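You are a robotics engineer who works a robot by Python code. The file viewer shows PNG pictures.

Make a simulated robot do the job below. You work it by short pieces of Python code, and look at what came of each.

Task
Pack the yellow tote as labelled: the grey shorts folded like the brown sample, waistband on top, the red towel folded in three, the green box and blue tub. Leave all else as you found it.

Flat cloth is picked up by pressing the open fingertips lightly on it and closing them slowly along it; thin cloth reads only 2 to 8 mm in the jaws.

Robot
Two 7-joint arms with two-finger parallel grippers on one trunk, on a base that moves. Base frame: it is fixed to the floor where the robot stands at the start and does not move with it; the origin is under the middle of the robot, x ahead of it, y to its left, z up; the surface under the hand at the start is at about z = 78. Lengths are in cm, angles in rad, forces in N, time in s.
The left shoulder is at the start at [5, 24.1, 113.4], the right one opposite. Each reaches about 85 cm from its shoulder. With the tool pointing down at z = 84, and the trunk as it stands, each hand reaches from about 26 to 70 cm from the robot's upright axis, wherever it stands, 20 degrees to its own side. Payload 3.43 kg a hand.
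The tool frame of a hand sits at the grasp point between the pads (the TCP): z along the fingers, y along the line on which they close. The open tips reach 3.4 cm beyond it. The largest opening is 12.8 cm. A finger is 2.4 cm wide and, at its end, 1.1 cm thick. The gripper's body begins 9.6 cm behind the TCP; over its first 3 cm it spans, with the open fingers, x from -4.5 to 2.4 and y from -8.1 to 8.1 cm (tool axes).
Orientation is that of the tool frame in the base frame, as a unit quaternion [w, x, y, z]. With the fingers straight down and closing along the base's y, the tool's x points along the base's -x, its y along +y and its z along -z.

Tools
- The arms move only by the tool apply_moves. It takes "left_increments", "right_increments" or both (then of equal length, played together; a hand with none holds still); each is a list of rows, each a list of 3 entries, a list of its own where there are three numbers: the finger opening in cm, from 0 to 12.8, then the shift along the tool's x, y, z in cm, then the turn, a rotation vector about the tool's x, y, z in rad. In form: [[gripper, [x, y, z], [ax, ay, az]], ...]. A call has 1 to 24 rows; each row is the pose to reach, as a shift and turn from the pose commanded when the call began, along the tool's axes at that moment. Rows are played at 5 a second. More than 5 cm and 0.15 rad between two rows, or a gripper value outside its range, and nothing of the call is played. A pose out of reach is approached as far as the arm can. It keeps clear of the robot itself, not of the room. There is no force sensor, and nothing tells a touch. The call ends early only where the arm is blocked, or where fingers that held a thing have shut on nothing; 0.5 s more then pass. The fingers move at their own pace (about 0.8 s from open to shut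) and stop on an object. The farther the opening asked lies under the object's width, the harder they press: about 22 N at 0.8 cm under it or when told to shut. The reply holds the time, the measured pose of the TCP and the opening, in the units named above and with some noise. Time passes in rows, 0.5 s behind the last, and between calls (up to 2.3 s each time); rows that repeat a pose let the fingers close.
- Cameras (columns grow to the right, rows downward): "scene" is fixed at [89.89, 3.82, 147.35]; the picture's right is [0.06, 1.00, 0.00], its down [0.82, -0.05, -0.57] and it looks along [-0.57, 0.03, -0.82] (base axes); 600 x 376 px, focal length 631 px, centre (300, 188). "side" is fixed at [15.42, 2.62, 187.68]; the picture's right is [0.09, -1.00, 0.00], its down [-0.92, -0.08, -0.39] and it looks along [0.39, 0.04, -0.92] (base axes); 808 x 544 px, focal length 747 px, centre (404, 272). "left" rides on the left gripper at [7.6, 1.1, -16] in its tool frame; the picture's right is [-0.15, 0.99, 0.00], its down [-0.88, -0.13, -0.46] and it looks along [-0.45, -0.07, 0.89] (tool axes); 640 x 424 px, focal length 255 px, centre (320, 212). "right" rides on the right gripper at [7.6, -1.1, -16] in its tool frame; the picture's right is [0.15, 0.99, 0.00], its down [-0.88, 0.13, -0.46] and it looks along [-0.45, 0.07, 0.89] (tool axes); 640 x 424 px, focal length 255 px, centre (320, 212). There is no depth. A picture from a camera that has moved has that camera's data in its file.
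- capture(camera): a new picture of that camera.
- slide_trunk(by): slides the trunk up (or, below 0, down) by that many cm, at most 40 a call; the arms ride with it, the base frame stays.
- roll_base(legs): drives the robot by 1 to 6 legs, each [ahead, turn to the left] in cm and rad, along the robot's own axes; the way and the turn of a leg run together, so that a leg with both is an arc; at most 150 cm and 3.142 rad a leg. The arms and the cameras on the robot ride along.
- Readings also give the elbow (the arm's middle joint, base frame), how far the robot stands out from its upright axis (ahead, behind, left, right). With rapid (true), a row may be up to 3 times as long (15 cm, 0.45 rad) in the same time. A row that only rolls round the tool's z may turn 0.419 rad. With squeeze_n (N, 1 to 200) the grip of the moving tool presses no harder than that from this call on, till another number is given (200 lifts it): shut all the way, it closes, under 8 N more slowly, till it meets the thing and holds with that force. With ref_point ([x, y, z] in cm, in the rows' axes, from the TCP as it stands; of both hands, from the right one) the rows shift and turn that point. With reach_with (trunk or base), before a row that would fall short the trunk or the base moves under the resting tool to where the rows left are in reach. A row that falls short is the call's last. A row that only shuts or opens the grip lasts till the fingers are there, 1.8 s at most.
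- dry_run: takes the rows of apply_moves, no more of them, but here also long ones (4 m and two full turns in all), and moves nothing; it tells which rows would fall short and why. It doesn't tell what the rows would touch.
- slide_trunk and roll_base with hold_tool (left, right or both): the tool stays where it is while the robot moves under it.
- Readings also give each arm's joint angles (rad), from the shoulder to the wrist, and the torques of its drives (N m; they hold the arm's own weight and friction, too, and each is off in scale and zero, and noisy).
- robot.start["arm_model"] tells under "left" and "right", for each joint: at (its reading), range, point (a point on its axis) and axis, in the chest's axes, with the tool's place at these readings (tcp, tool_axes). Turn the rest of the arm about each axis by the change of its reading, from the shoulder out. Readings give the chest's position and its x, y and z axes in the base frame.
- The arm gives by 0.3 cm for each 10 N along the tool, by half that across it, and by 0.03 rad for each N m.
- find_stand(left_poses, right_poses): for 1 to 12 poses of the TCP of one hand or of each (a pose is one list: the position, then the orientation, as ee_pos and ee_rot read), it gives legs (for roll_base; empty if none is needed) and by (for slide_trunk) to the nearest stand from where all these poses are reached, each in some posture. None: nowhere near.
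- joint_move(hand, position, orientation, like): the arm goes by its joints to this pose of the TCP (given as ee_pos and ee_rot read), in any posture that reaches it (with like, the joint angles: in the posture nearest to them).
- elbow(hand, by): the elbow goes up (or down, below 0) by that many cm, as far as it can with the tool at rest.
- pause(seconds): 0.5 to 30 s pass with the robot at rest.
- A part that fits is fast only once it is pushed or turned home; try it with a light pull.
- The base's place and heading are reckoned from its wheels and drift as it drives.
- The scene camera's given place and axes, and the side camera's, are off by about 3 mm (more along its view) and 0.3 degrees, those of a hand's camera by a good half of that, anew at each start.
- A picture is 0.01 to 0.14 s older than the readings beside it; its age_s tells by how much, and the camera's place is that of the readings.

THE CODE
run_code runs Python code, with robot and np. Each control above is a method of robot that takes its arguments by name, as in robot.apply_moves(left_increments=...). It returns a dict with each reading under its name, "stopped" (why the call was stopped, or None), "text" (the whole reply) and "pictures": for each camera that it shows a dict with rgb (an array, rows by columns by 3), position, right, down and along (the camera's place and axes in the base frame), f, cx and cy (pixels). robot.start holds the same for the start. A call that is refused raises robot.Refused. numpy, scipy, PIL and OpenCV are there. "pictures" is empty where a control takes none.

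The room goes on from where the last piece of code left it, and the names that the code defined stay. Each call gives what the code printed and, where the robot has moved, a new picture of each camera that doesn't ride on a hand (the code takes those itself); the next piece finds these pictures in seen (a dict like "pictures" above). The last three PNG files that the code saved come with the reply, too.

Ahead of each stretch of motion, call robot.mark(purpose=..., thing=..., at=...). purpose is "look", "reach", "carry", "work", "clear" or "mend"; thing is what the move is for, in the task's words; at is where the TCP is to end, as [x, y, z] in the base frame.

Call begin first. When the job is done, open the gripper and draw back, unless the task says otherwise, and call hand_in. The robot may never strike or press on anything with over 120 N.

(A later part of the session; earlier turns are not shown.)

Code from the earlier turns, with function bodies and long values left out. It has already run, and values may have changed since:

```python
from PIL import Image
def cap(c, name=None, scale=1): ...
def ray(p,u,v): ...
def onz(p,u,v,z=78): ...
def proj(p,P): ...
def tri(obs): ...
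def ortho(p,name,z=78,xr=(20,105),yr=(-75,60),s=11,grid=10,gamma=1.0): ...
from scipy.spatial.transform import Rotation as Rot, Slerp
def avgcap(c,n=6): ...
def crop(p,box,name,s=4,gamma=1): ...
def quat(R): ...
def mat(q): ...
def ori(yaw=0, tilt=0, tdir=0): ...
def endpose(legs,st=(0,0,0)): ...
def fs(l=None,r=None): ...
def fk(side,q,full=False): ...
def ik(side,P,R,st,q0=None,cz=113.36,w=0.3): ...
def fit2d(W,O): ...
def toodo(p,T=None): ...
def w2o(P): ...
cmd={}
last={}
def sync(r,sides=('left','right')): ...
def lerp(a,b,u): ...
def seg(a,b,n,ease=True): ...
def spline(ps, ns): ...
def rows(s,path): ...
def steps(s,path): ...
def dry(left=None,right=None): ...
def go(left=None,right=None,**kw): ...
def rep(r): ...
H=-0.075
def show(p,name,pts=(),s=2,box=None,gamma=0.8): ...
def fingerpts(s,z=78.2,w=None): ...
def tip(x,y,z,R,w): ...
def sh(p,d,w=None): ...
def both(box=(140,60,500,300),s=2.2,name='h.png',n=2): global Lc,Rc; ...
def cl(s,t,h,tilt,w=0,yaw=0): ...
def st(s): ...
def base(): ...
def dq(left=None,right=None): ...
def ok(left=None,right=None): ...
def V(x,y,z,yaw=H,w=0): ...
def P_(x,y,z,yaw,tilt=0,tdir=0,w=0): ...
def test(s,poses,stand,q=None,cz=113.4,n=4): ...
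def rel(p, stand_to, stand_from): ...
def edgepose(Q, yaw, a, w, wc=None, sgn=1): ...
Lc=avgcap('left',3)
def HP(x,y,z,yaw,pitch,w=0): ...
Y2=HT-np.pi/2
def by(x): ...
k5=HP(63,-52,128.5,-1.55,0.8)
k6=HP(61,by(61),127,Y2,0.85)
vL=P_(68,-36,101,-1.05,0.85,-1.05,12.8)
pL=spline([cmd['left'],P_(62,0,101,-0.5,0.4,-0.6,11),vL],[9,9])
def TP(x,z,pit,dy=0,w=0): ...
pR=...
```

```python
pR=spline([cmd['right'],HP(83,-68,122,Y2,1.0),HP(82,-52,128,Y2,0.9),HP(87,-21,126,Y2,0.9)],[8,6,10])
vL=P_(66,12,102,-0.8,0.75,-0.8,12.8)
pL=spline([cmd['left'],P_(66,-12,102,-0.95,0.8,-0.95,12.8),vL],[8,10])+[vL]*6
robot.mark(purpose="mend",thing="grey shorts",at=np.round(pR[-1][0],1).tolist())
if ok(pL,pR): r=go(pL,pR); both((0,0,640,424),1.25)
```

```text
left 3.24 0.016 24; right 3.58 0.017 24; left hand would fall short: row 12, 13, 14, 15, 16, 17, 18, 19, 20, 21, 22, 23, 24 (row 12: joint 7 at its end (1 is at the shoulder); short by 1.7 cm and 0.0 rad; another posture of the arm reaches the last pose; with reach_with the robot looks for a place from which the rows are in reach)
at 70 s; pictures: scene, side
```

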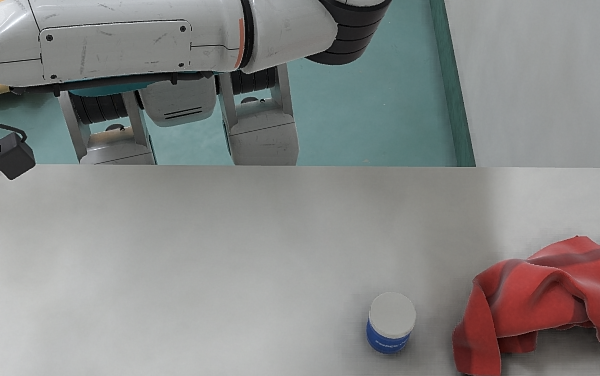

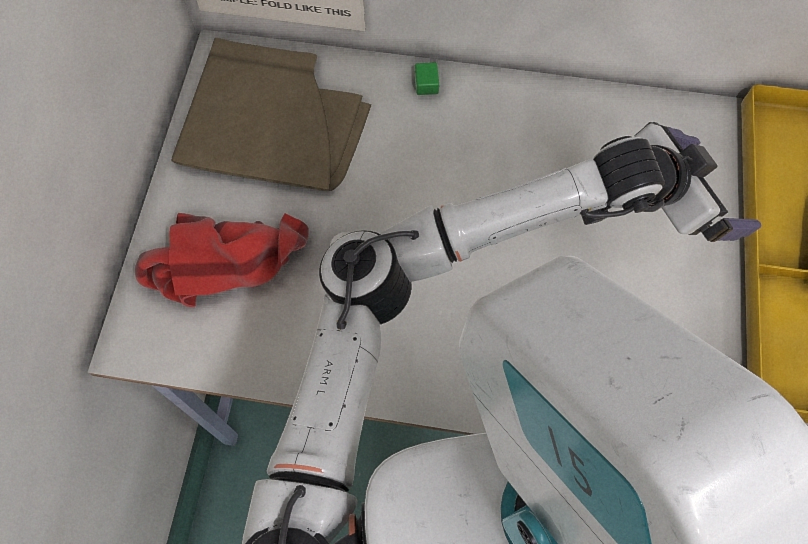

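```python
print(last['left_joint angles'])
vL=P_(72,6,100,-0.45,0.6,-0.5,10)
pL=spline([cmd['left'],P_(69,-13,101,-0.8,0.75,-0.8,12),vL],[8,10])+[vL]*6
if ok(pL,pR): r=go(pL,pR); both((0,0,640,424),1.25)
```

```text
[1.511, -0.265, -1.3, 1.203, -1.899, 0.983, -2.922]
left 3.2 0.037 24; right 3.58 0.017 24; every row is in reach
t 75.7 chest [15.63, -12.25, 113.24]
left [70.24, 6.92, 102.87] err [-0.08 -0.    0.06] rot [-0.002  0.002  0.004] w 10.01 elb [38.4, 33.5, 112.79] tq [13.87, -0.24, 7.09, -0.31, -0.13, -0.66, 0.0]
right [84.37, -20.74, 128.11] err [ 0.03  0.07 -0.  ] rot [-0.003  0.001 -0.   ] w 0.73 elb [48.6, -41.7, 132.7] tq [14.96, -0.64, 5.29, -4.0, -1.38, -0.86, -0.07]
at 76 s; pictures: scene, side, h.png
```

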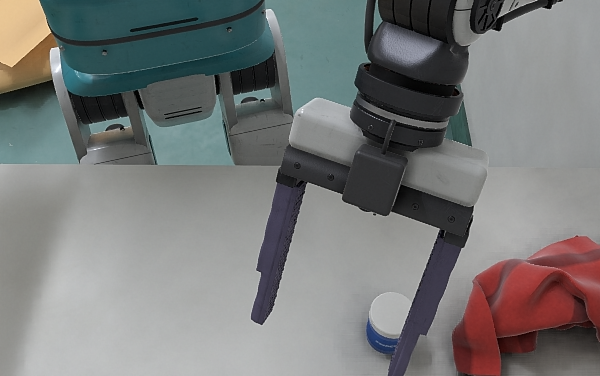

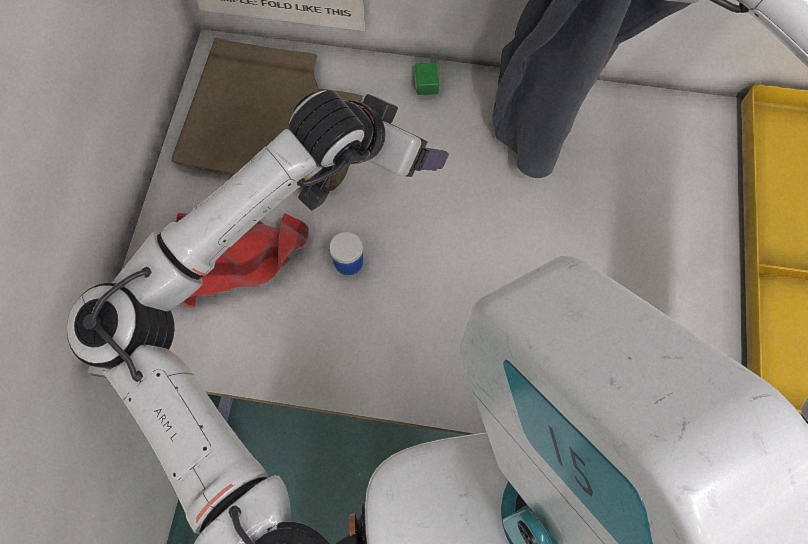

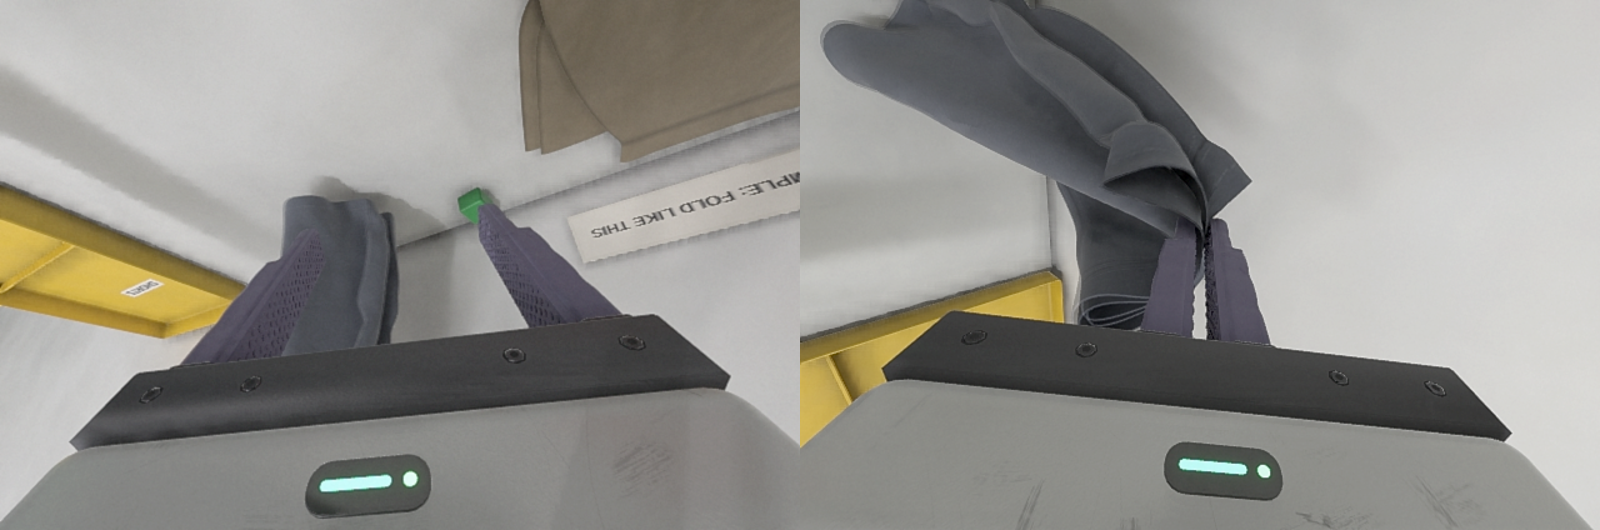

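```python
def lay(tl):
    def G(x,y,z,yaw,pit,fw=0):
        R=Rot.from_rotvec(np.array([np.sin(yaw),-np.cos(yaw),0])*fw).as_matrix()@ori(yaw,pit,yaw+np.pi/2)
        return (np.array([x,y,z],float)-3.4*R[:,2],R,0)
    return [cmd['right'],G(74,-32,125,-0.9,0.5,tl*0.5),G(68,-37,124,-0.15,0.05,tl),G(66.5,-33,116,H,-0.05,tl),G(66.5,-15,100,H,-0.15,tl*0.4),G(66.5,5,82,H,-0.1)]
for tl_ in (0,0.2,0.35):
  for cz in (113.3,122.8):
    print(tl_,cz); test('right',lay(tl_),base(),cz=cz)
  ok(None,spline(lay(tl_),[5,5,3,5,6]))
```

```text
0 113.3
   [ 84. -21. 128.] [ 2.33  0.44 -1.85  1.21 -1.71  1.38 -0.57] 0.0 [ 48.6 -41.9 132.8]
   [ 73. -33. 128.] [ 2.38  0.84 -1.64  1.2  -1.21  1.75 -1.56] 0.0 [ 44.9 -53.  129.3]
   [ 68. -37. 127.] [ 2.66  0.51 -2.47  0.89 -0.71  1.98 -2.64] 0.0 [ 42.1 -45.6 137.1]
   [ 67. -33. 119.] [ 2.69  0.54 -2.48  1.31 -0.74  1.75 -2.49] 0.0 [ 41.4 -46.9 137.1]
   [ 67. -14. 103.] [ 2.37  0.14 -2.41  1.38 -0.69  1.39 -2.13] 0.0 [ 48.2 -33.3 134.3]
   [67.  5. 85.] [ 1.7  -0.37 -2.23  0.6  -0.95  1.39 -2.02] 0.0 [ 50.5 -16.7 115.6]
0 122.8
   [ 84. -21. 128.] [ 2.24  0.55 -1.92  1.48 -1.85  1.29 -0.35] 0.0 [ 49.8 -44.6 139.3]
   [ 73. -33. 128.] [ 2.3   1.03 -1.73  1.54 -1.24  1.55 -1.48] 0.0 [ 43.7 -57.1 134.4]
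   [ 68. -37. 127.] [ 2.33  0.86 -1.83  1.3  -1.14  1.98 -2.31] 0.0 [ 45.6 -53.4 137.4]
   [ 67. -33. 119.] [ 2.24  0.86 -1.87  1.57 -1.18  1.83 -2.18] 0.0 [ 46.9 -53.2 135.7]
   [ 67. -14. 103.] [ 1.91  0.36 -1.94  1.47 -1.26  1.52 -1.84] 0.0 [ 54.9 -38.1 132. ]
   [67.  5. 85.] [ 1.3  -0.37 -1.59  0.42 -1.8   1.45 -2.04] 0.35 [ 49.3 -16.6 115.2]
right 5.33 0.174 24; right hand would fall short: row 22, 23, 24 (row 22: the arm would meet the other arm; short by 2.1 cm and 0.0 rad; no clear posture reaches the last pose from here; it does with the base 10.0 cm ahead and 0.0 to the left and the trunk moved by -15.0; it does with the tool turned by [0.524, -0.035, 0.0] rad about the base axes; with reach_with the robot looks for a place from which the rows are in reach)
0.2 113.3
   [ 84. -21. 128.] [ 2.33  0.44 -1.85  1.21 -1.71  1.38 -0.57] 0.0 [ 48.6 -41.9 132.8]
   [ 73. -33. 128.] [ 2.41  0.84 -1.67  1.28 -1.27  1.73 -1.55] 0.0 [ 44.4 -53.2 129.7]
   [ 67. -37. 127.] [ 2.58  0.76 -1.93  1.2  -1.13  1.98 -2.37] 0.0 [ 42.5 -51.7 133.1]
   [ 66. -33. 119.] [ 2.52  0.8  -1.96  1.55 -1.14  1.84 -2.19] 0.0 [ 43.3 -52.7 131.4]
   [ 66. -14. 103.] [ 2.16  0.33 -2.    1.47 -1.11  1.56 -1.87] 0.0 [ 51.8 -37.9 129.3]
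   [67.  5. 85.] [ 1.64 -0.34 -2.05  0.6  -1.15  1.45 -1.99] 0.0 [ 51.  -17.4 114.4]
0.2 122.8
   [ 84. -21. 128.] [ 2.24  0.55 -1.92  1.48 -1.85  1.29 -0.35] 0.0 [ 49.8 -44.6 139.3]
   [ 73. -33. 128.] [ 2.33  1.02 -1.76  1.61 -1.31  1.53 -1.45] 0.0 [ 43.4 -57.1 134.9]
   [ 67. -37. 127.] [ 2.36  0.97 -1.76  1.55 -1.26  1.88 -2.2 ] 0.0 [ 43.7 -56.1 136.1]
   [ 66. -33. 119.] [ 2.26  0.96 -1.82  1.8  -1.32  1.75 -2.05] 0.0 [ 45.2 -55.5 134.8]
   [ 66. -14. 103.] [ 1.9   0.38 -1.9   1.56 -1.37  1.51 -1.75] 0.0 [ 54.9 -38.8 131.7]
   [67.  5. 85.] [ 1.3  -0.37 -1.59  0.42 -1.8   1.46 -2.04] 0.35 [ 49.3 -16.6 115.2]
right 5.32 0.165 24; right hand would fall short: row 22, 23, 24 (row 22: the arm would meet the other arm; short by 2.6 cm and 0.017 rad; no clear posture reaches the last pose from here; it does with the base 10.0 cm ahead and 0.0 to the left and the trunk moved by -15.0; it does with the tool turned by [0.524, -0.035, 0.0] rad about the base axes; with reach_with the robot looks for a place from which the rows are in reach)
0.35 113.3
   [ 84. -21. 128.] [ 2.33  0.44 -1.85  1.21 -1.71  1.38 -0.57] 0.0 [ 48.6 -41.9 132.8]
   [ 72. -33. 128.] [ 2.43  0.84 -1.69  1.35 -1.31  1.71 -1.54] 0.0 [ 44.  -53.2 130. ]
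   [ 67. -37. 127.] [ 2.49  0.87 -1.7   1.41 -1.31  1.98 -2.26] 0.0 [ 42.8 -54.1 130.4]
   [ 65. -33. 119.] [ 2.41  0.9  -1.74  1.73 -1.32  1.86 -2.07] 0.0 [ 43.9 -54.6 128.6]
   [ 66. -14. 103.] [ 2.06  0.38 -1.83  1.54 -1.28  1.65 -1.77] 0.0 [ 53.1 -39.  126.7]
   [67.  5. 85.] [ 1.59 -0.32 -1.89  0.6  -1.33  1.5  -1.97] 0.0 [ 51.3 -17.8 113.3]
0.35 122.8
   [ 84. -21. 128.] [ 2.24  0.55 -1.92  1.48 -1.85  1.29 -0.35] 0.0 [ 49.8 -44.6 139.3]
   [ 72. -33. 128.] [ 2.36  1.01 -1.78  1.66 -1.36  1.53 -1.43] 0.0 [ 43.2 -57.  135.4]
   [ 67. -37. 127.] [ 2.42  1.05 -1.78  1.73 -1.34  1.8  -2.14] 0.0 [ 42.  -57.8 135.5]
   [ 65. -33. 119.] [ 2.32  1.01 -1.84  1.96 -1.42  1.68 -1.96] 0.0 [ 43.8 -56.9 134.6]
   [ 66. -14. 103.] [ 1.92  0.39 -1.92  1.62 -1.41  1.49 -1.69] 0.0 [ 54.7 -39.  132.2]
   [67.  5. 85.] [ 1.3  -0.37 -1.59  0.42 -1.8   1.46 -2.04] 0.35 [ 49.3 -16.6 115.2]
right 5.31 0.165 24; right hand would fall short: row 22, 23, 24 (row 22: the arm would meet the other arm; short by 2.9 cm and 0.017 rad; no clear posture reaches the last pose from here; it does with the base 10.0 cm ahead and 0.0 to the left and the trunk moved by -15.0; it does with the tool turned by [0.524, -0.035, 0.0] rad about the base axes; with reach_with the robot looks for a place from which the rows are in reach)
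at 80 s; pictures: scene, side
```

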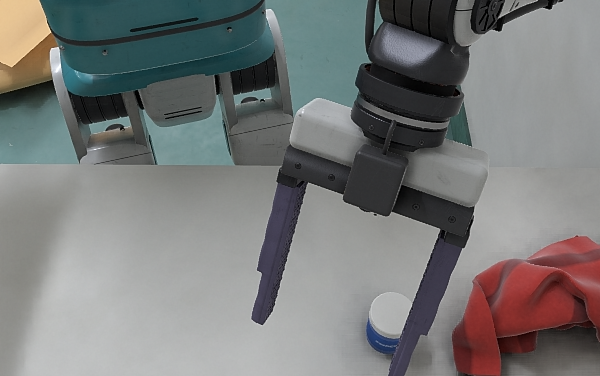

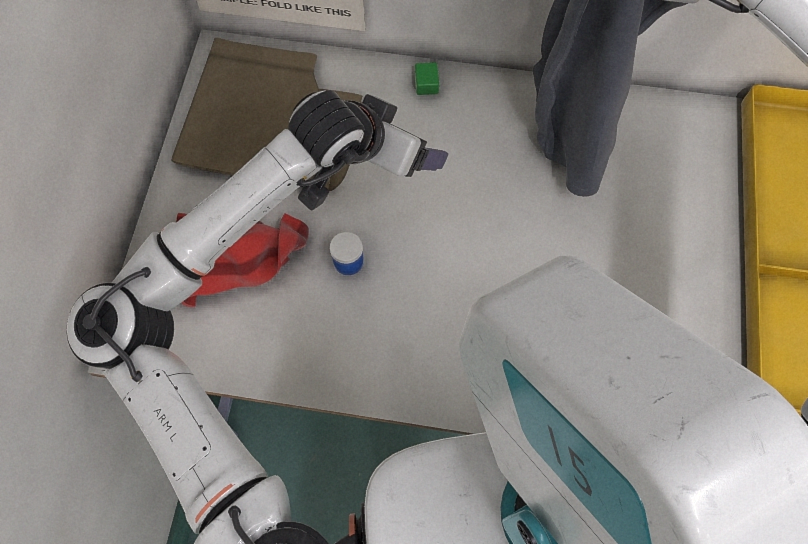

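```python
def G(x,y,z,yaw,pit,fw=0,w=0):
    R=Rot.from_rotvec(np.array([np.sin(yaw),-np.cos(yaw),0])*fw).as_matrix()@ori(yaw,pit,yaw+np.pi/2)
    return (np.array([x,y,z],float)-3.4*R[:,2],R,w)
vL=P_(60,31,97,-0.2,0.25,-0.4,8)
for fw in (0.25,0.35,0.45):
    pR=spline([cmd['right'],G(72,-32,125.5,-0.9,0.5,fw*0.5),G(61,-39,124.5,-0.12,0.05,fw)],[10,12])
    pL=seg(cmd['left'],vL,14)+[vL]*8
    if ok(pL,pR):
        robot.mark(purpose="mend",thing="grey shorts",at=[69,4,85])
        r=go(pL,pR); break
both((0,0,640,424),1.25)
```

```text
left 2.39 0.038 22; right 2.18 0.083 22; every row is in reach
t 87.0 chest [15.64, -12.25, 113.31]
left [59.1, 31.34, 100.36] err [-0.13  0.01  0.07] rot [-0.001 -0.002  0.004] w 8.01 elb [26.4, 41.5, 113.2] tq [12.11, 0.49, 7.13, -0.18, -0.05, -0.25, 0.05]
right [60.22, -39.14, 127.76] err [ 0.07 -0.07 -0.03] rot [ 0.004  0.008 -0.001] w 0.7 elb [37.8, -56.4, 131.9] tq [7.75, -10.21, 4.24, -3.85, -0.22, -0.21, 0.05]
at 87 s; pictures: scene, side, h.png
```

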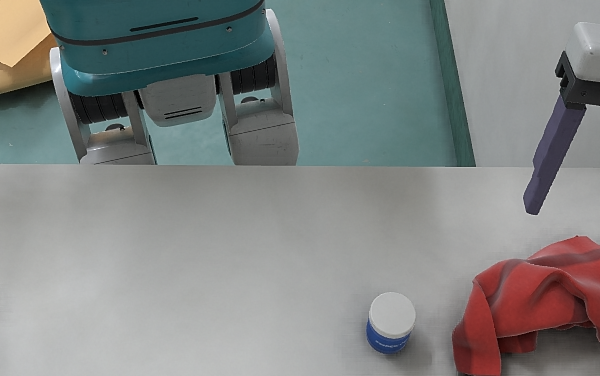

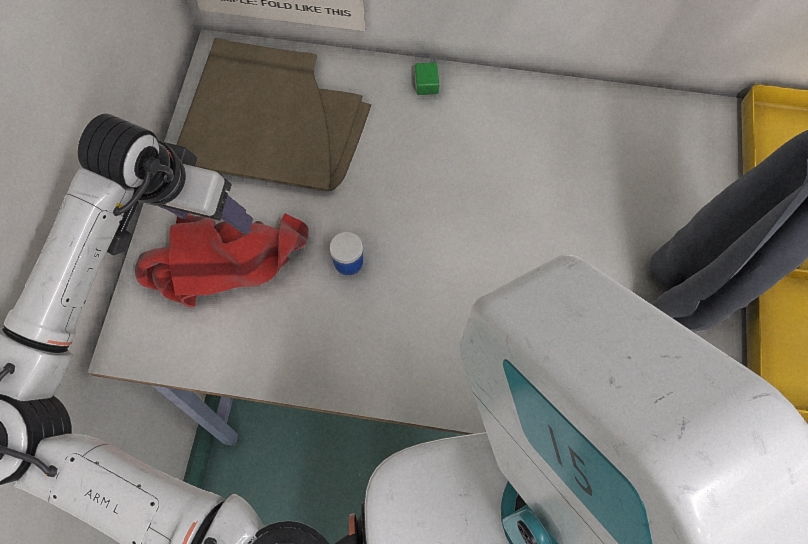

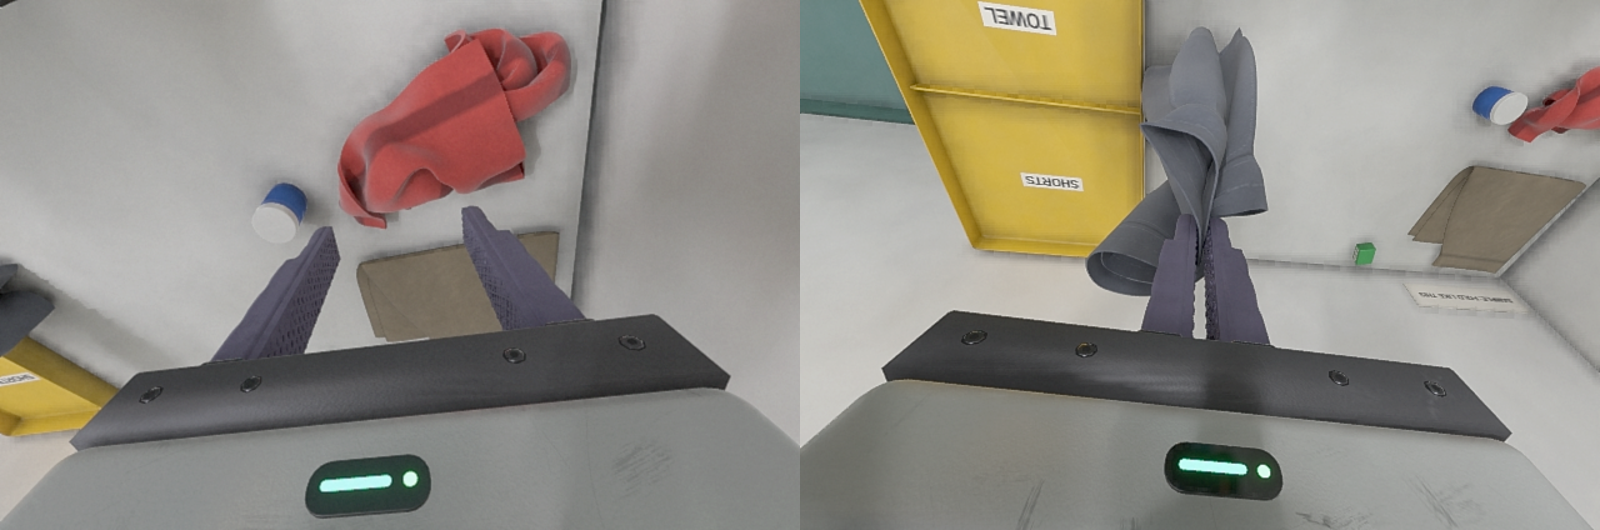

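```python
pR=spline([cmd['right'],G(62.5,-35,117.5,H,0,0.2),G(66,-25,107,H,-0.05,0.12),G(68,-10,93,H,-0.1,0.05),G(68,4.5,81.5,H,-0.1,0)],[5,6,7,6])
if ok(None,pR): r=go(None,pR)
both((0,0,640,424),1.25); Sx=avgcap('side',4);crop(Sx,(350,110,750,400),'a.png',3.6,0.6)
```

```text
right 3.14 0.016 24; right hand would fall short: row 24 (row 24: the arm would meet the robot's body; short by 1.0 cm and 0.0 rad; no clear posture reaches the last pose from here; it does with the base 10.0 cm ahead and 0.0 to the left; it does with the tool turned by [0.262, -0.017, 0.0] rad about the base axes; with reach_with the robot looks for a place from which the rows are in reach)
at 89 s; pictures: scene, side, h.png, a.png
```

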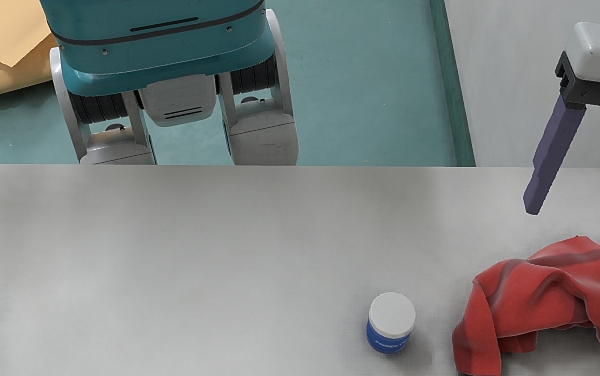

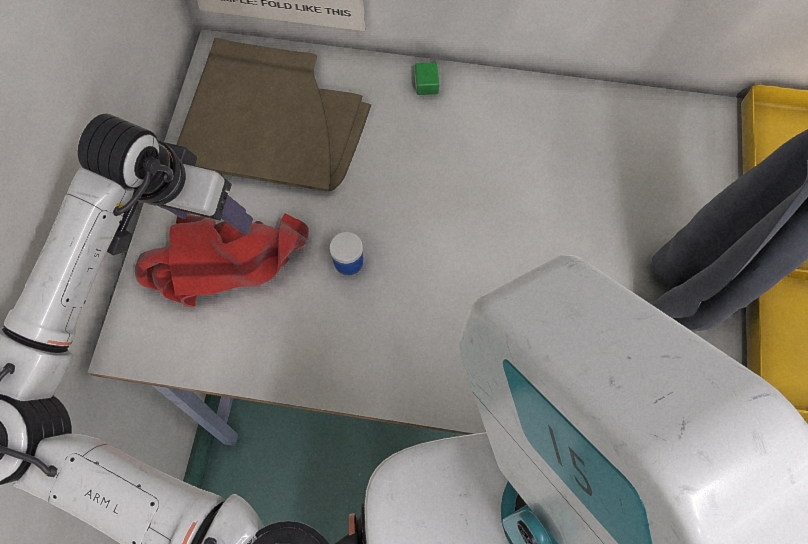

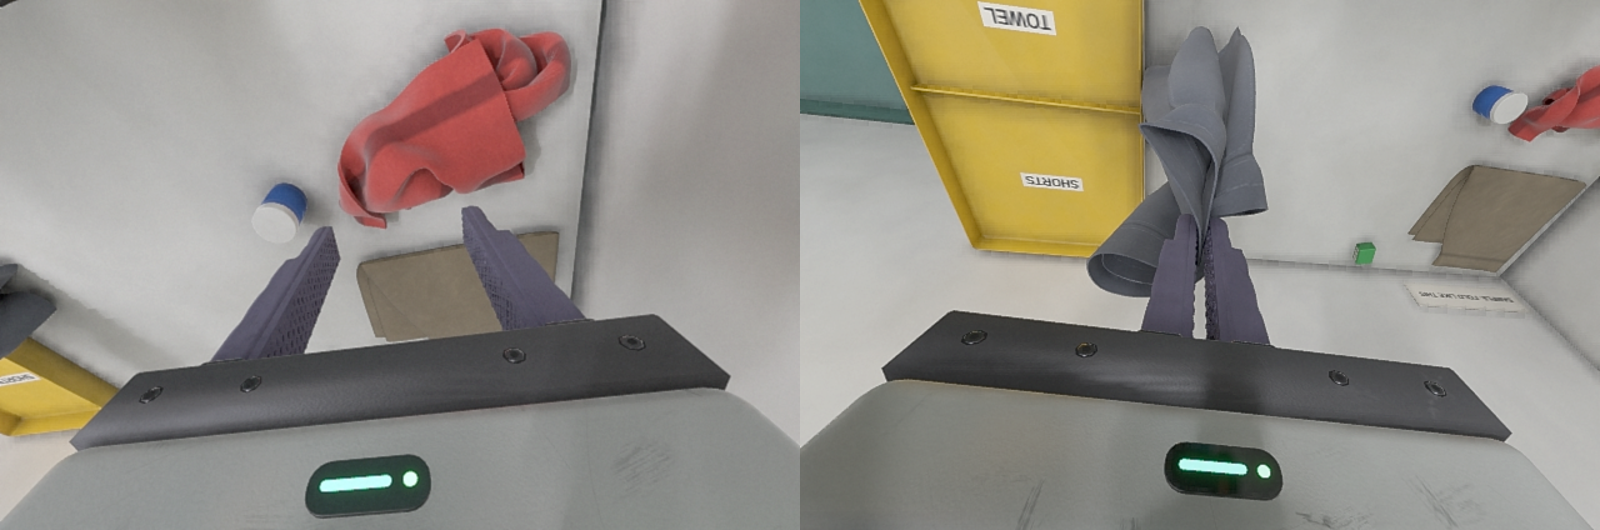

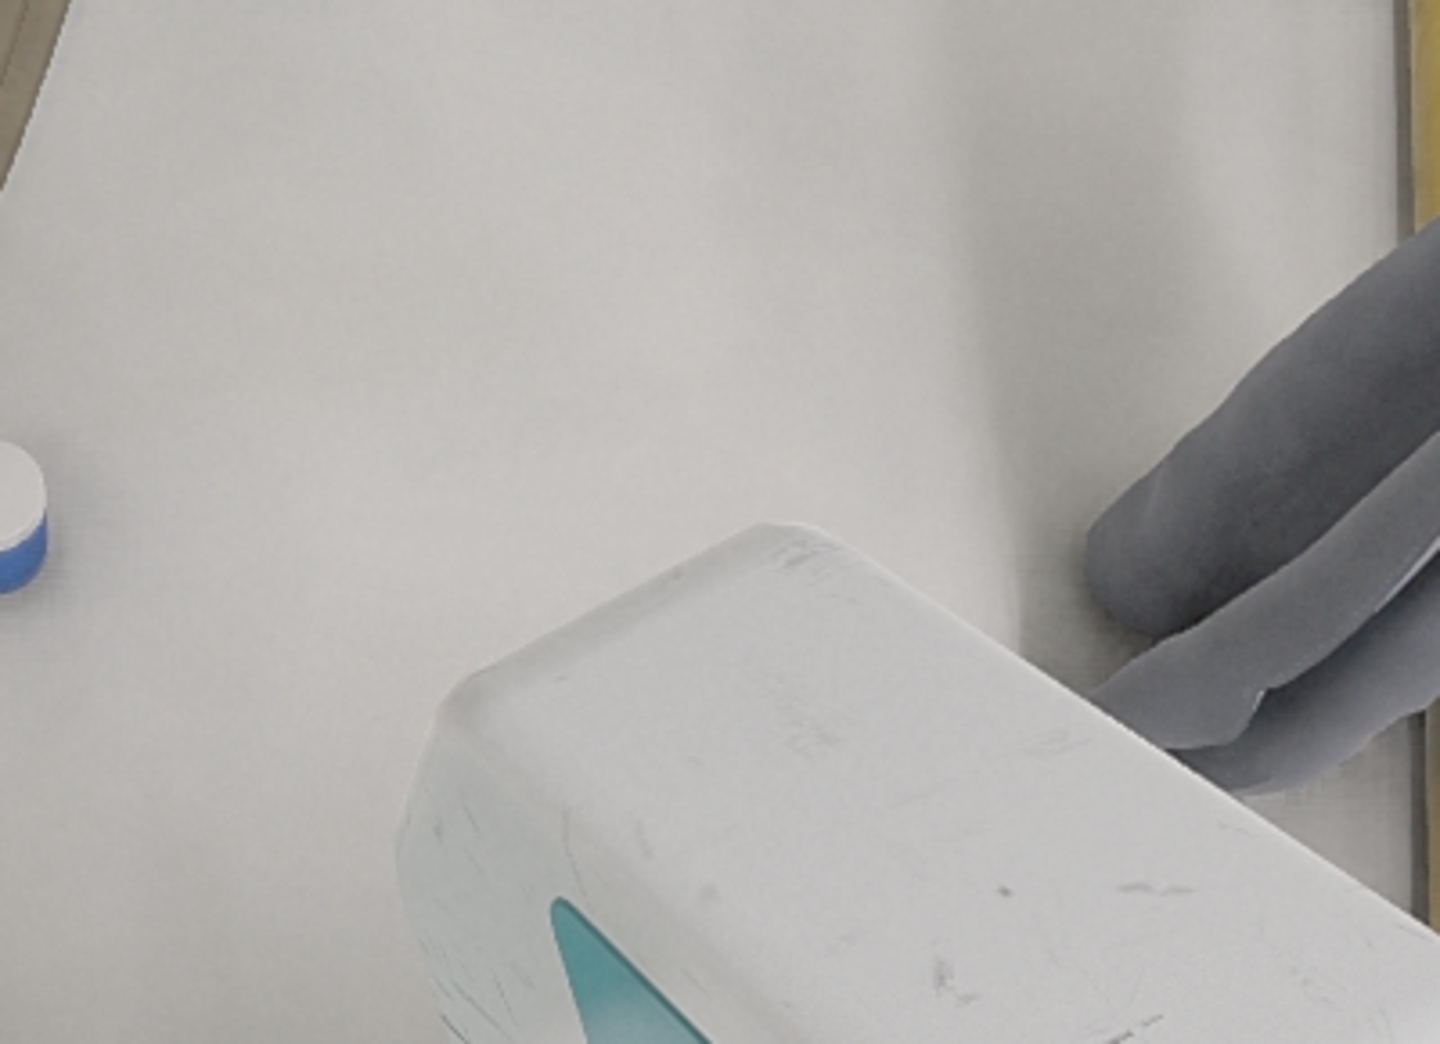

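```python
pR=spline([cmd['right'],G(62.5,-35,117.5,H,0,0.2),G(66,-25,107,H,0,0.12),G(68,-10,93,H,0.03,0.08),G(67.5,4.5,82,H,0.08,0.05)],[5,6,7,6])
if ok(None,pR): r=go(None,pR)
both((0,0,640,424),1.25); Sx=avgcap('side',4);crop(Sx,(350,110,750,400),'a.png',3.6,0.6)
```

```text
right 3.06 0.016 24; every row is in reach
t 94.5 chest [15.62, -12.24, 113.28]
left [59.08, 31.34, 100.35] err [-0.15  0.01  0.06] rot [-0.001 -0.002  0.004] w 8.01 elb [26.4, 41.5, 113.2] tq [11.58, -0.13, 6.82, 0.18, 0.01, -0.35, 0.05]
right [67.34, 4.17, 85.37] err [ 0.03 -0.07 -0.01] rot [ 0.002 -0.001  0.005] w 0.7 elb [54.1, -23.8, 117.6] tq [15.88, 1.82, 4.87, -3.81, 0.04, -0.37, -0.05]
at 95 s; pictures: scene, side, h.png, a.png
```

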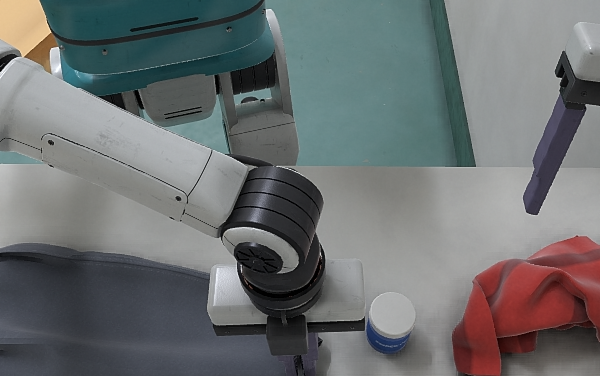

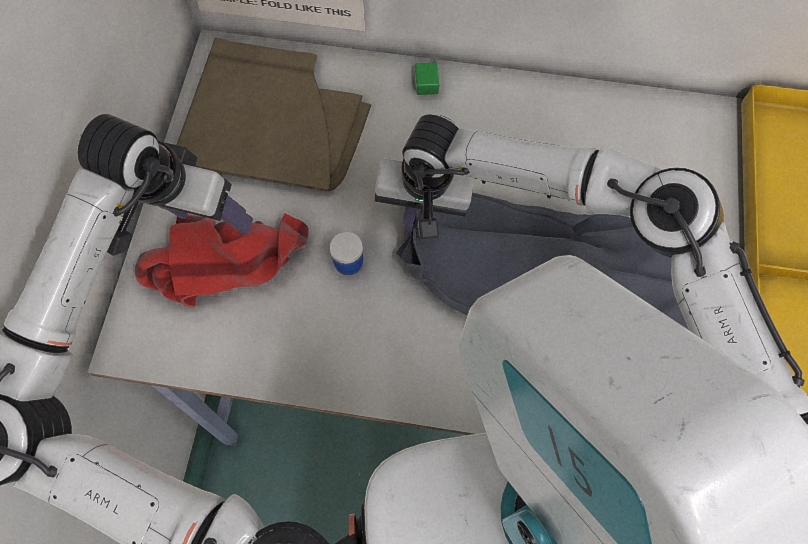

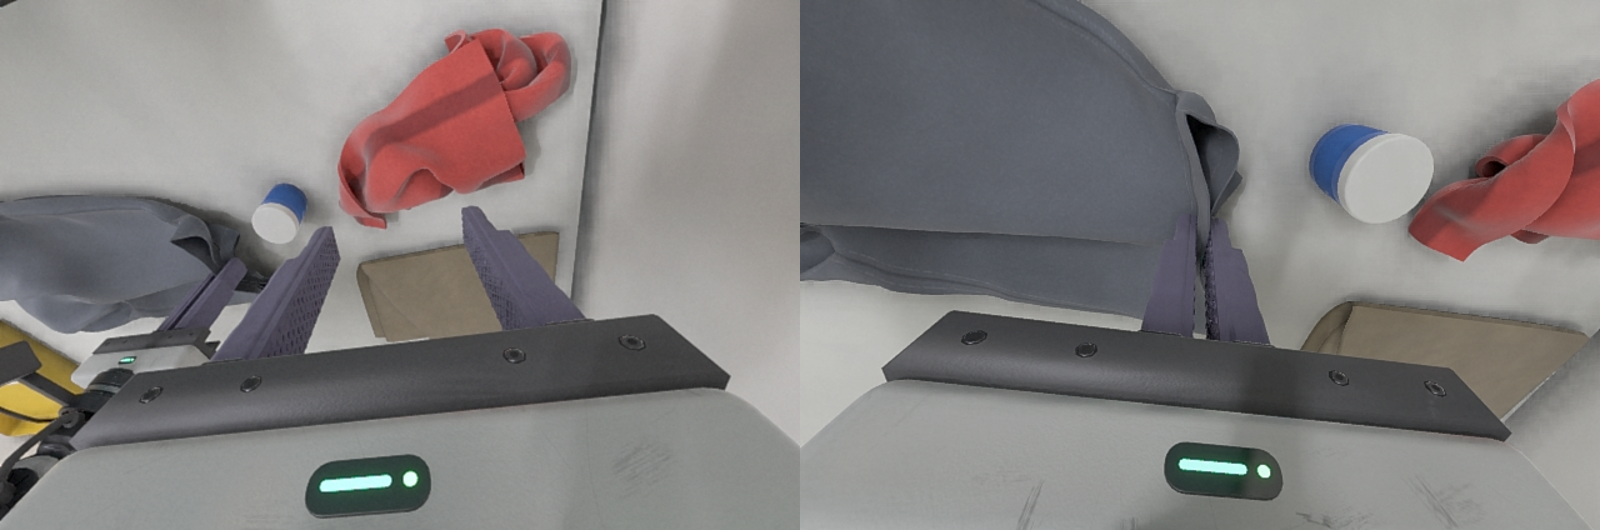

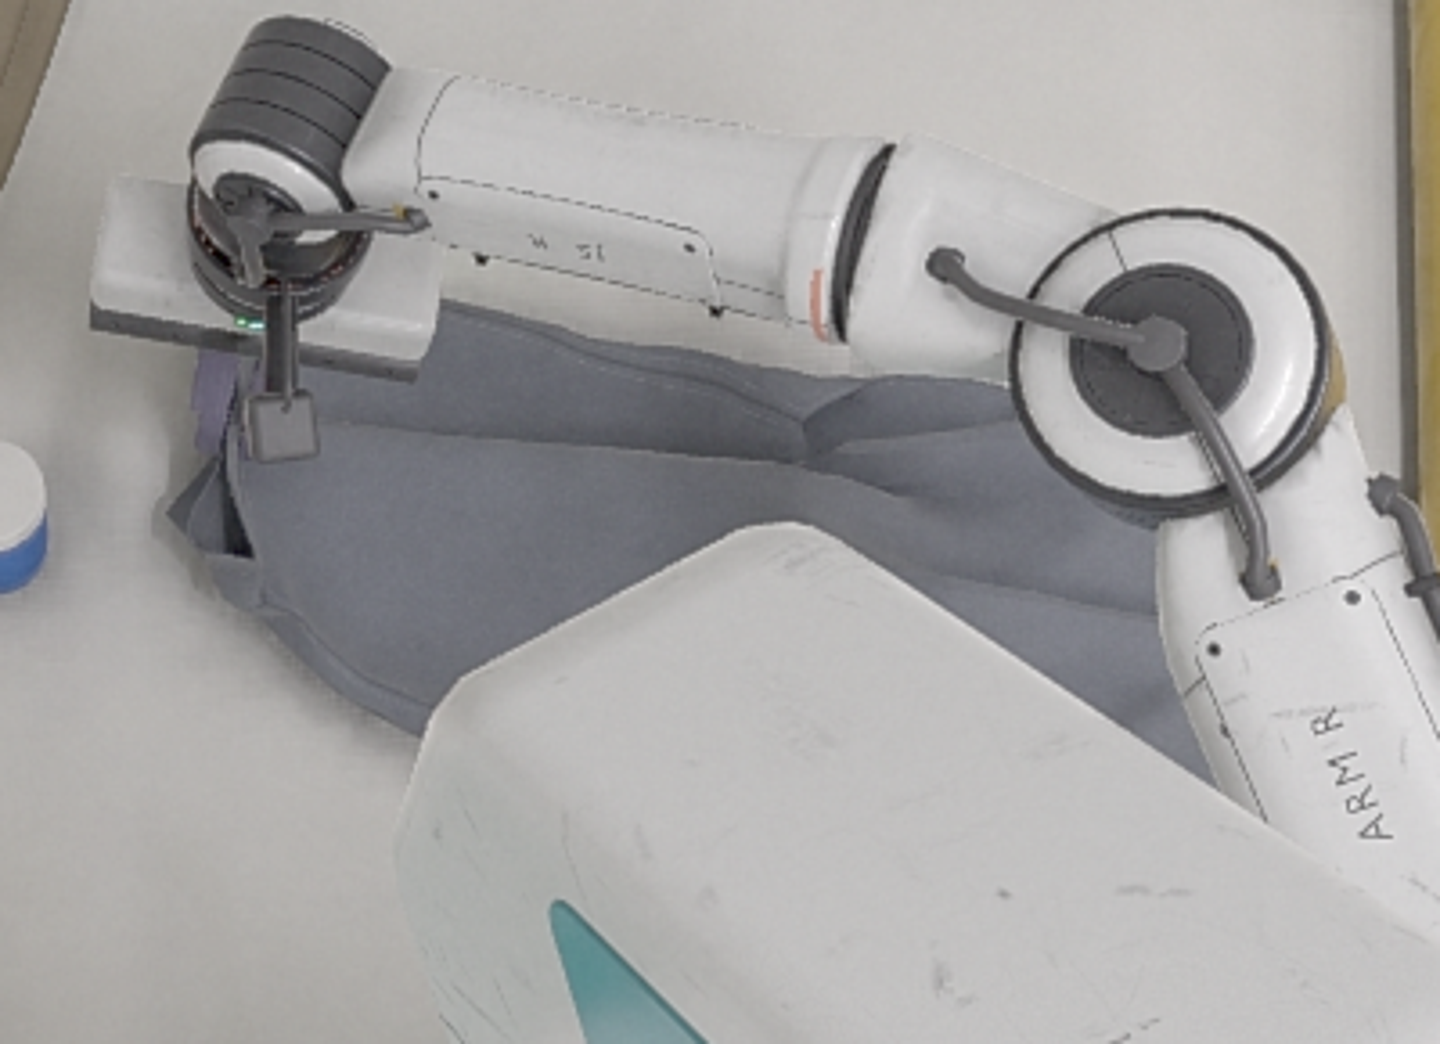

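```python
pR=spline([cmd['right'],G(67.7,5.3,80.6,H,0.08,0.05,2.5),G(68.3,7.5,80.6,H,0.12,0.08,3),G(67,5,88,H,0.12,0.08,4),G(60,-24,99,H,0,0.1,9)],[3,2,3,9])
robot.mark(purpose="clear",thing="grey shorts",at=np.round(pR[-1][0],1).tolist())
if ok(None,pR): r=go(None,pR)
Rc=avgcap('right',4);Sx=avgcap('side',4);Cx=avgcap('scene',4)
kw=dict(z=78.8,xr=(40,86),yr=(-47,17),s=12,grid=5,gamma=.6)
Image.fromarray(np.vstack([np.hstack([np.array(ortho(p,None,**kw)) for p in pp]) for pp in ((toodo(Sx),Rc),(toodo(Cx),avgcap('left',3)))])).save('a.png')
crop(Rc,(60,0,600,290),'b.png',2.8,0.6)
```

```text
right 4.89 0.025 17; every row is in reach
t 98.4 chest [15.62, -12.22, 113.19]
left [59.08, 31.37, 100.35] err [-0.15  0.04  0.06] rot [-0.003 -0.001  0.004] w 8.01 elb [26.4, 41.5, 113.1] tq [11.94, -0.81, 6.37, 0.22, -0.14, -0.32, -0.04]
right [59.65, -24.0, 102.32] err [-0.01 -0.03 -0.06] rot [ 0.007 -0.004  0.003] w 9.02 elb [46.0, -51.7, 129.1] tq [9.5, -3.78, 5.08, -3.75, -0.09, 0.1, 0.05]
at 98 s; pictures: scene, side, a.png, b.png
```

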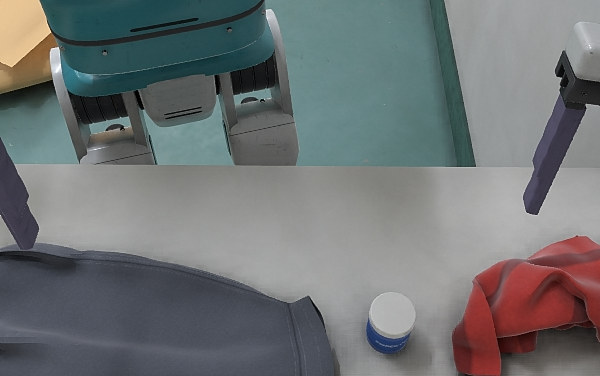

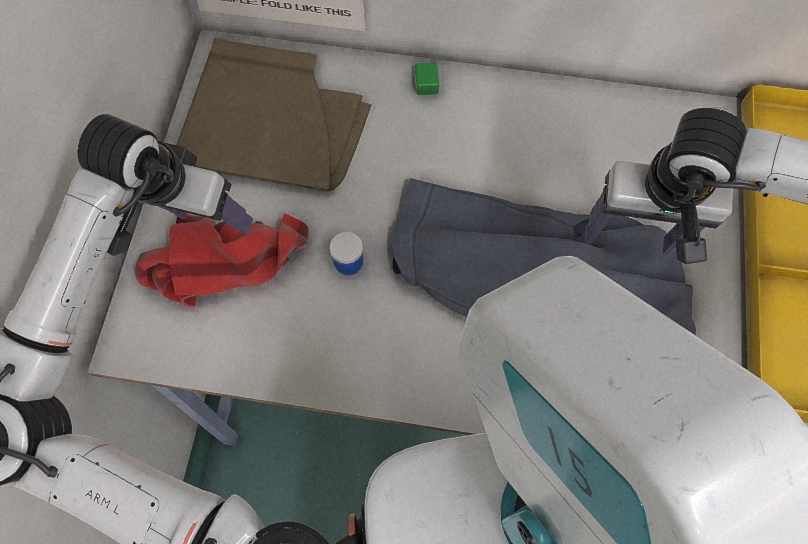

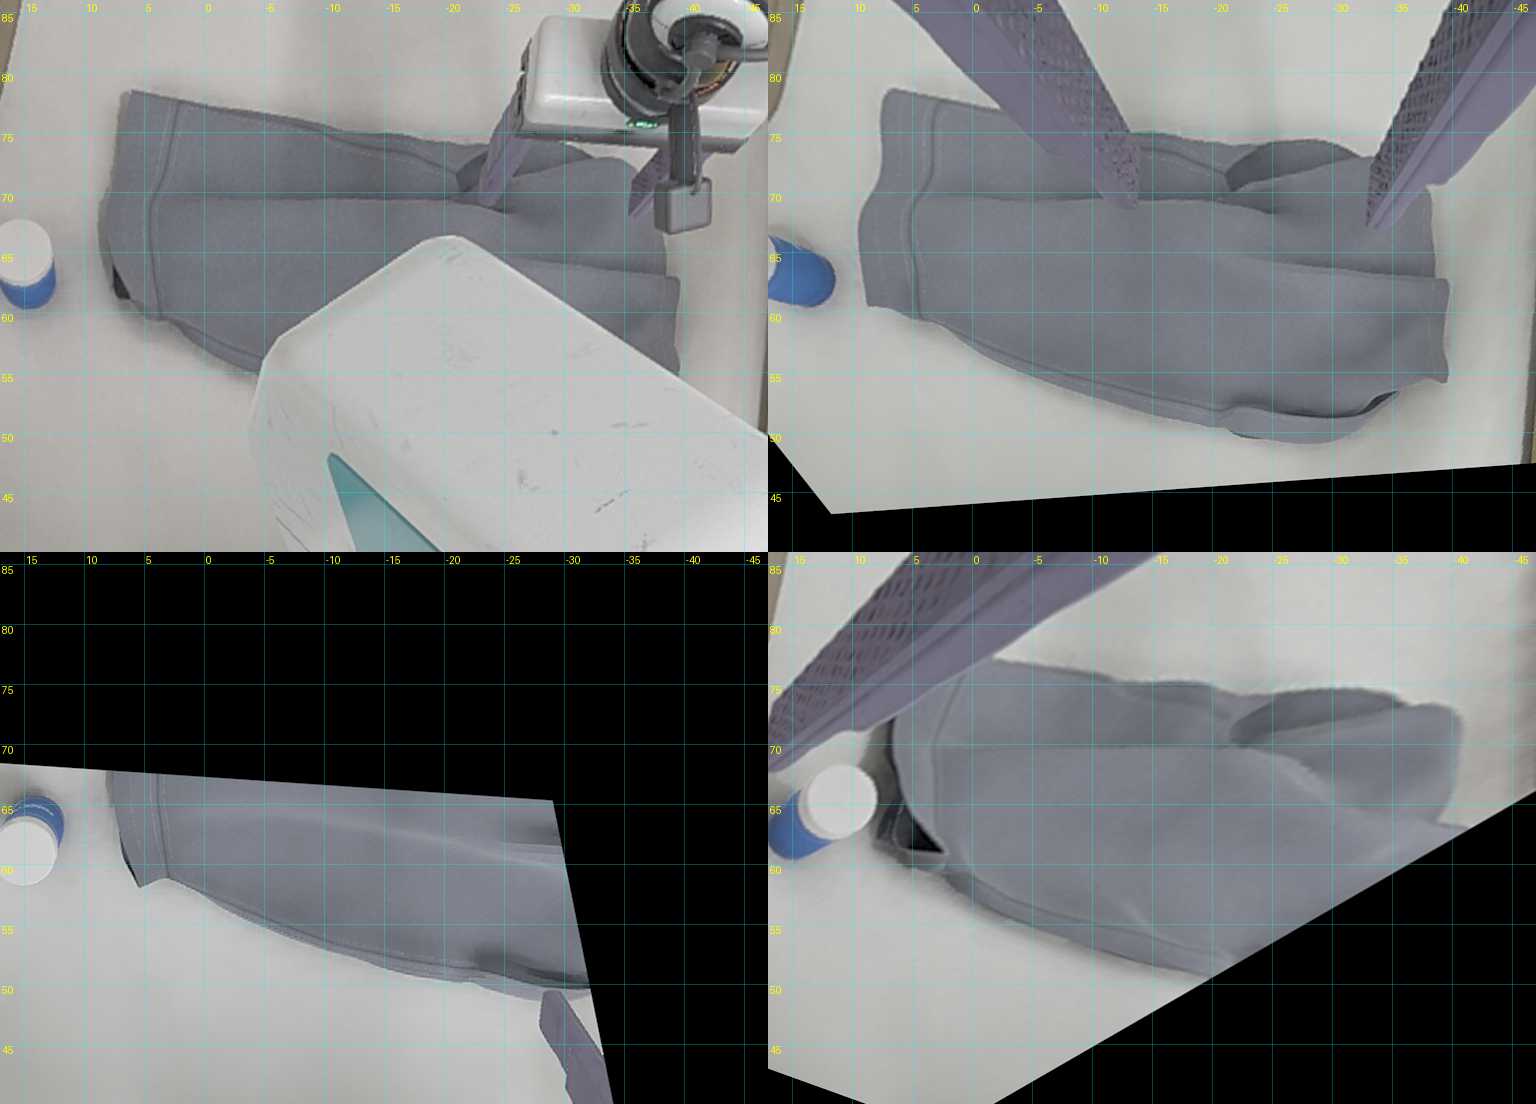

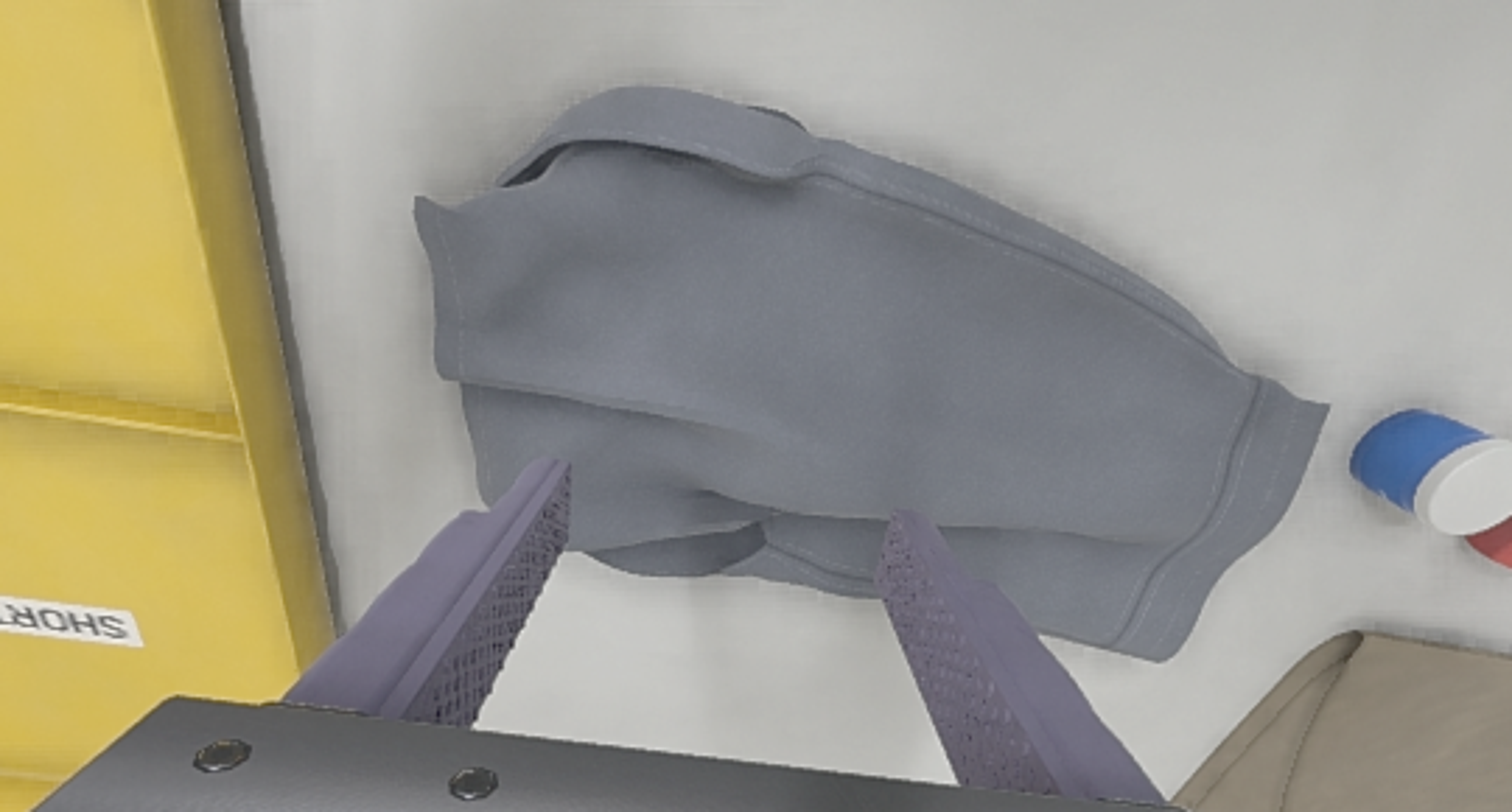

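```python
def low(x,y,z,R,w):
    # the lowest fingertip corner (or edge) at (x,y,z)
    sx=-np.clip(R[2,0]/0.05,-1,1); sy=-np.clip(R[2,1]/0.05,-1,1)
    return (np.array([x,y,z],float)-3.4*R[:,2]-1.15*sx*R[:,0]-(w/2+1.05)*sy*R[:,1],R,w)
Rp=ori(-0.35,0.6,-1.0)
pin=low(72.6,-18.5,78.4,Rp,0)
pL=spline([cmd['left'],low(68,0,92,ori(-0.3,0.45,-0.8),3),sh(pin,[-0.3,0.5,4.5]),pin],[9,7,4])
s0=V(54.2,-23.5,78.45,H,9.5)
pR=spline([cmd['right'],sh(s0,[0,0,5]),s0],[14,6])
dR=spline([s0,V(48.2,-23.6,78.45,H,9.5)],[7])
ok(pL,pR); ok(pL[3::4]+[pin]*7,pR[3::4]+dR)
```

```text
left 4.46 0.028 20; right 1.44 0.007 20; every row is in reach
left 16.89 0.112 12; right 5.54 0.029 12; every row is in reach
at 98 s; pictures: scene, side
```

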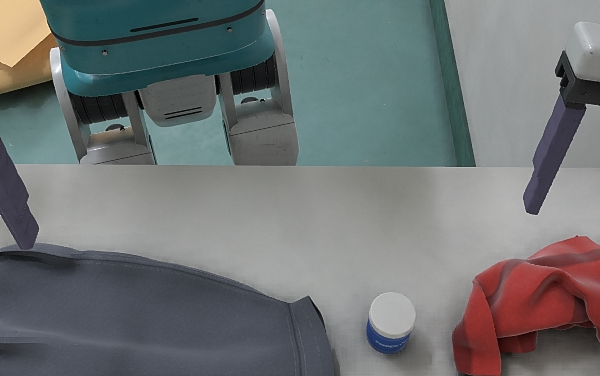

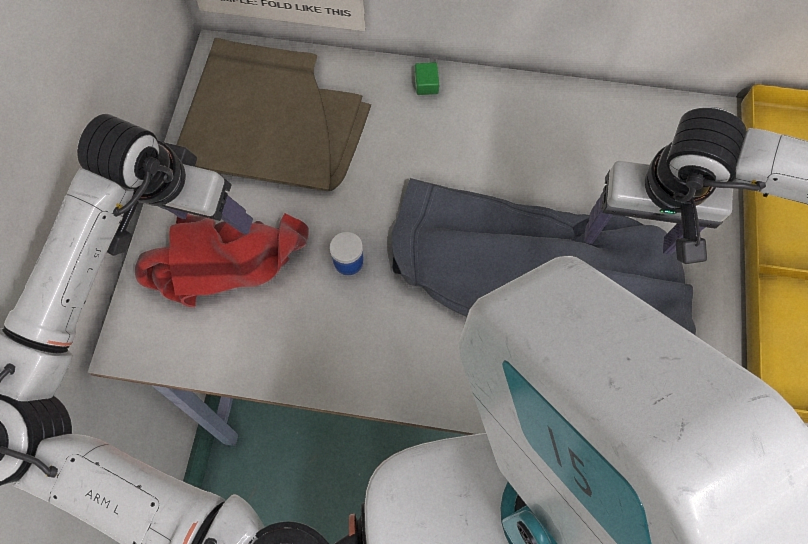

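```python
pin=low(72.6,-18.5,78.5,Rp,0); s0=V(54.2,-23.5,78.55,H,9.5)
pL=spline([cmd['left'],low(68,0,92,ori(-0.3,0.45,-0.8),3),sh(pin,[-0.3,0.5,4.5]),pin],[9,7,5])
pR=spline([cmd['right'],sh(s0,[0,0,5]),s0],[14,7])
robot.mark(purpose="mend",thing="grey shorts",at=np.round(s0[0],1).tolist())
if ok(pL,pR): r=go(pL,pR)
both((0,0,640,330),1.25)
```

```text
left 4.46 0.028 21; right 1.49 0.007 21; every row is in reach
t 102.9 chest [15.59, -12.23, 113.19]
left [71.98, -17.99, 82.3] err [-0.16  0.05  0.12] rot [ 0.001  0.003 -0.002] w 0.0 elb [44.8, 15.6, 102.8] tq [14.47, -2.73, 5.65, 1.58, -0.19, -0.57, 0.04]
right [54.27, -23.5, 82.02] err [0.07 0.   0.07] rot [-0.002 -0.002  0.005] w 9.33 elb [51.7, -50.4, 118.8] tq [9.6, -1.82, 4.32, -0.7, -0.01, -0.17, -0.08]
at 103 s; pictures: scene, side, h.png
```

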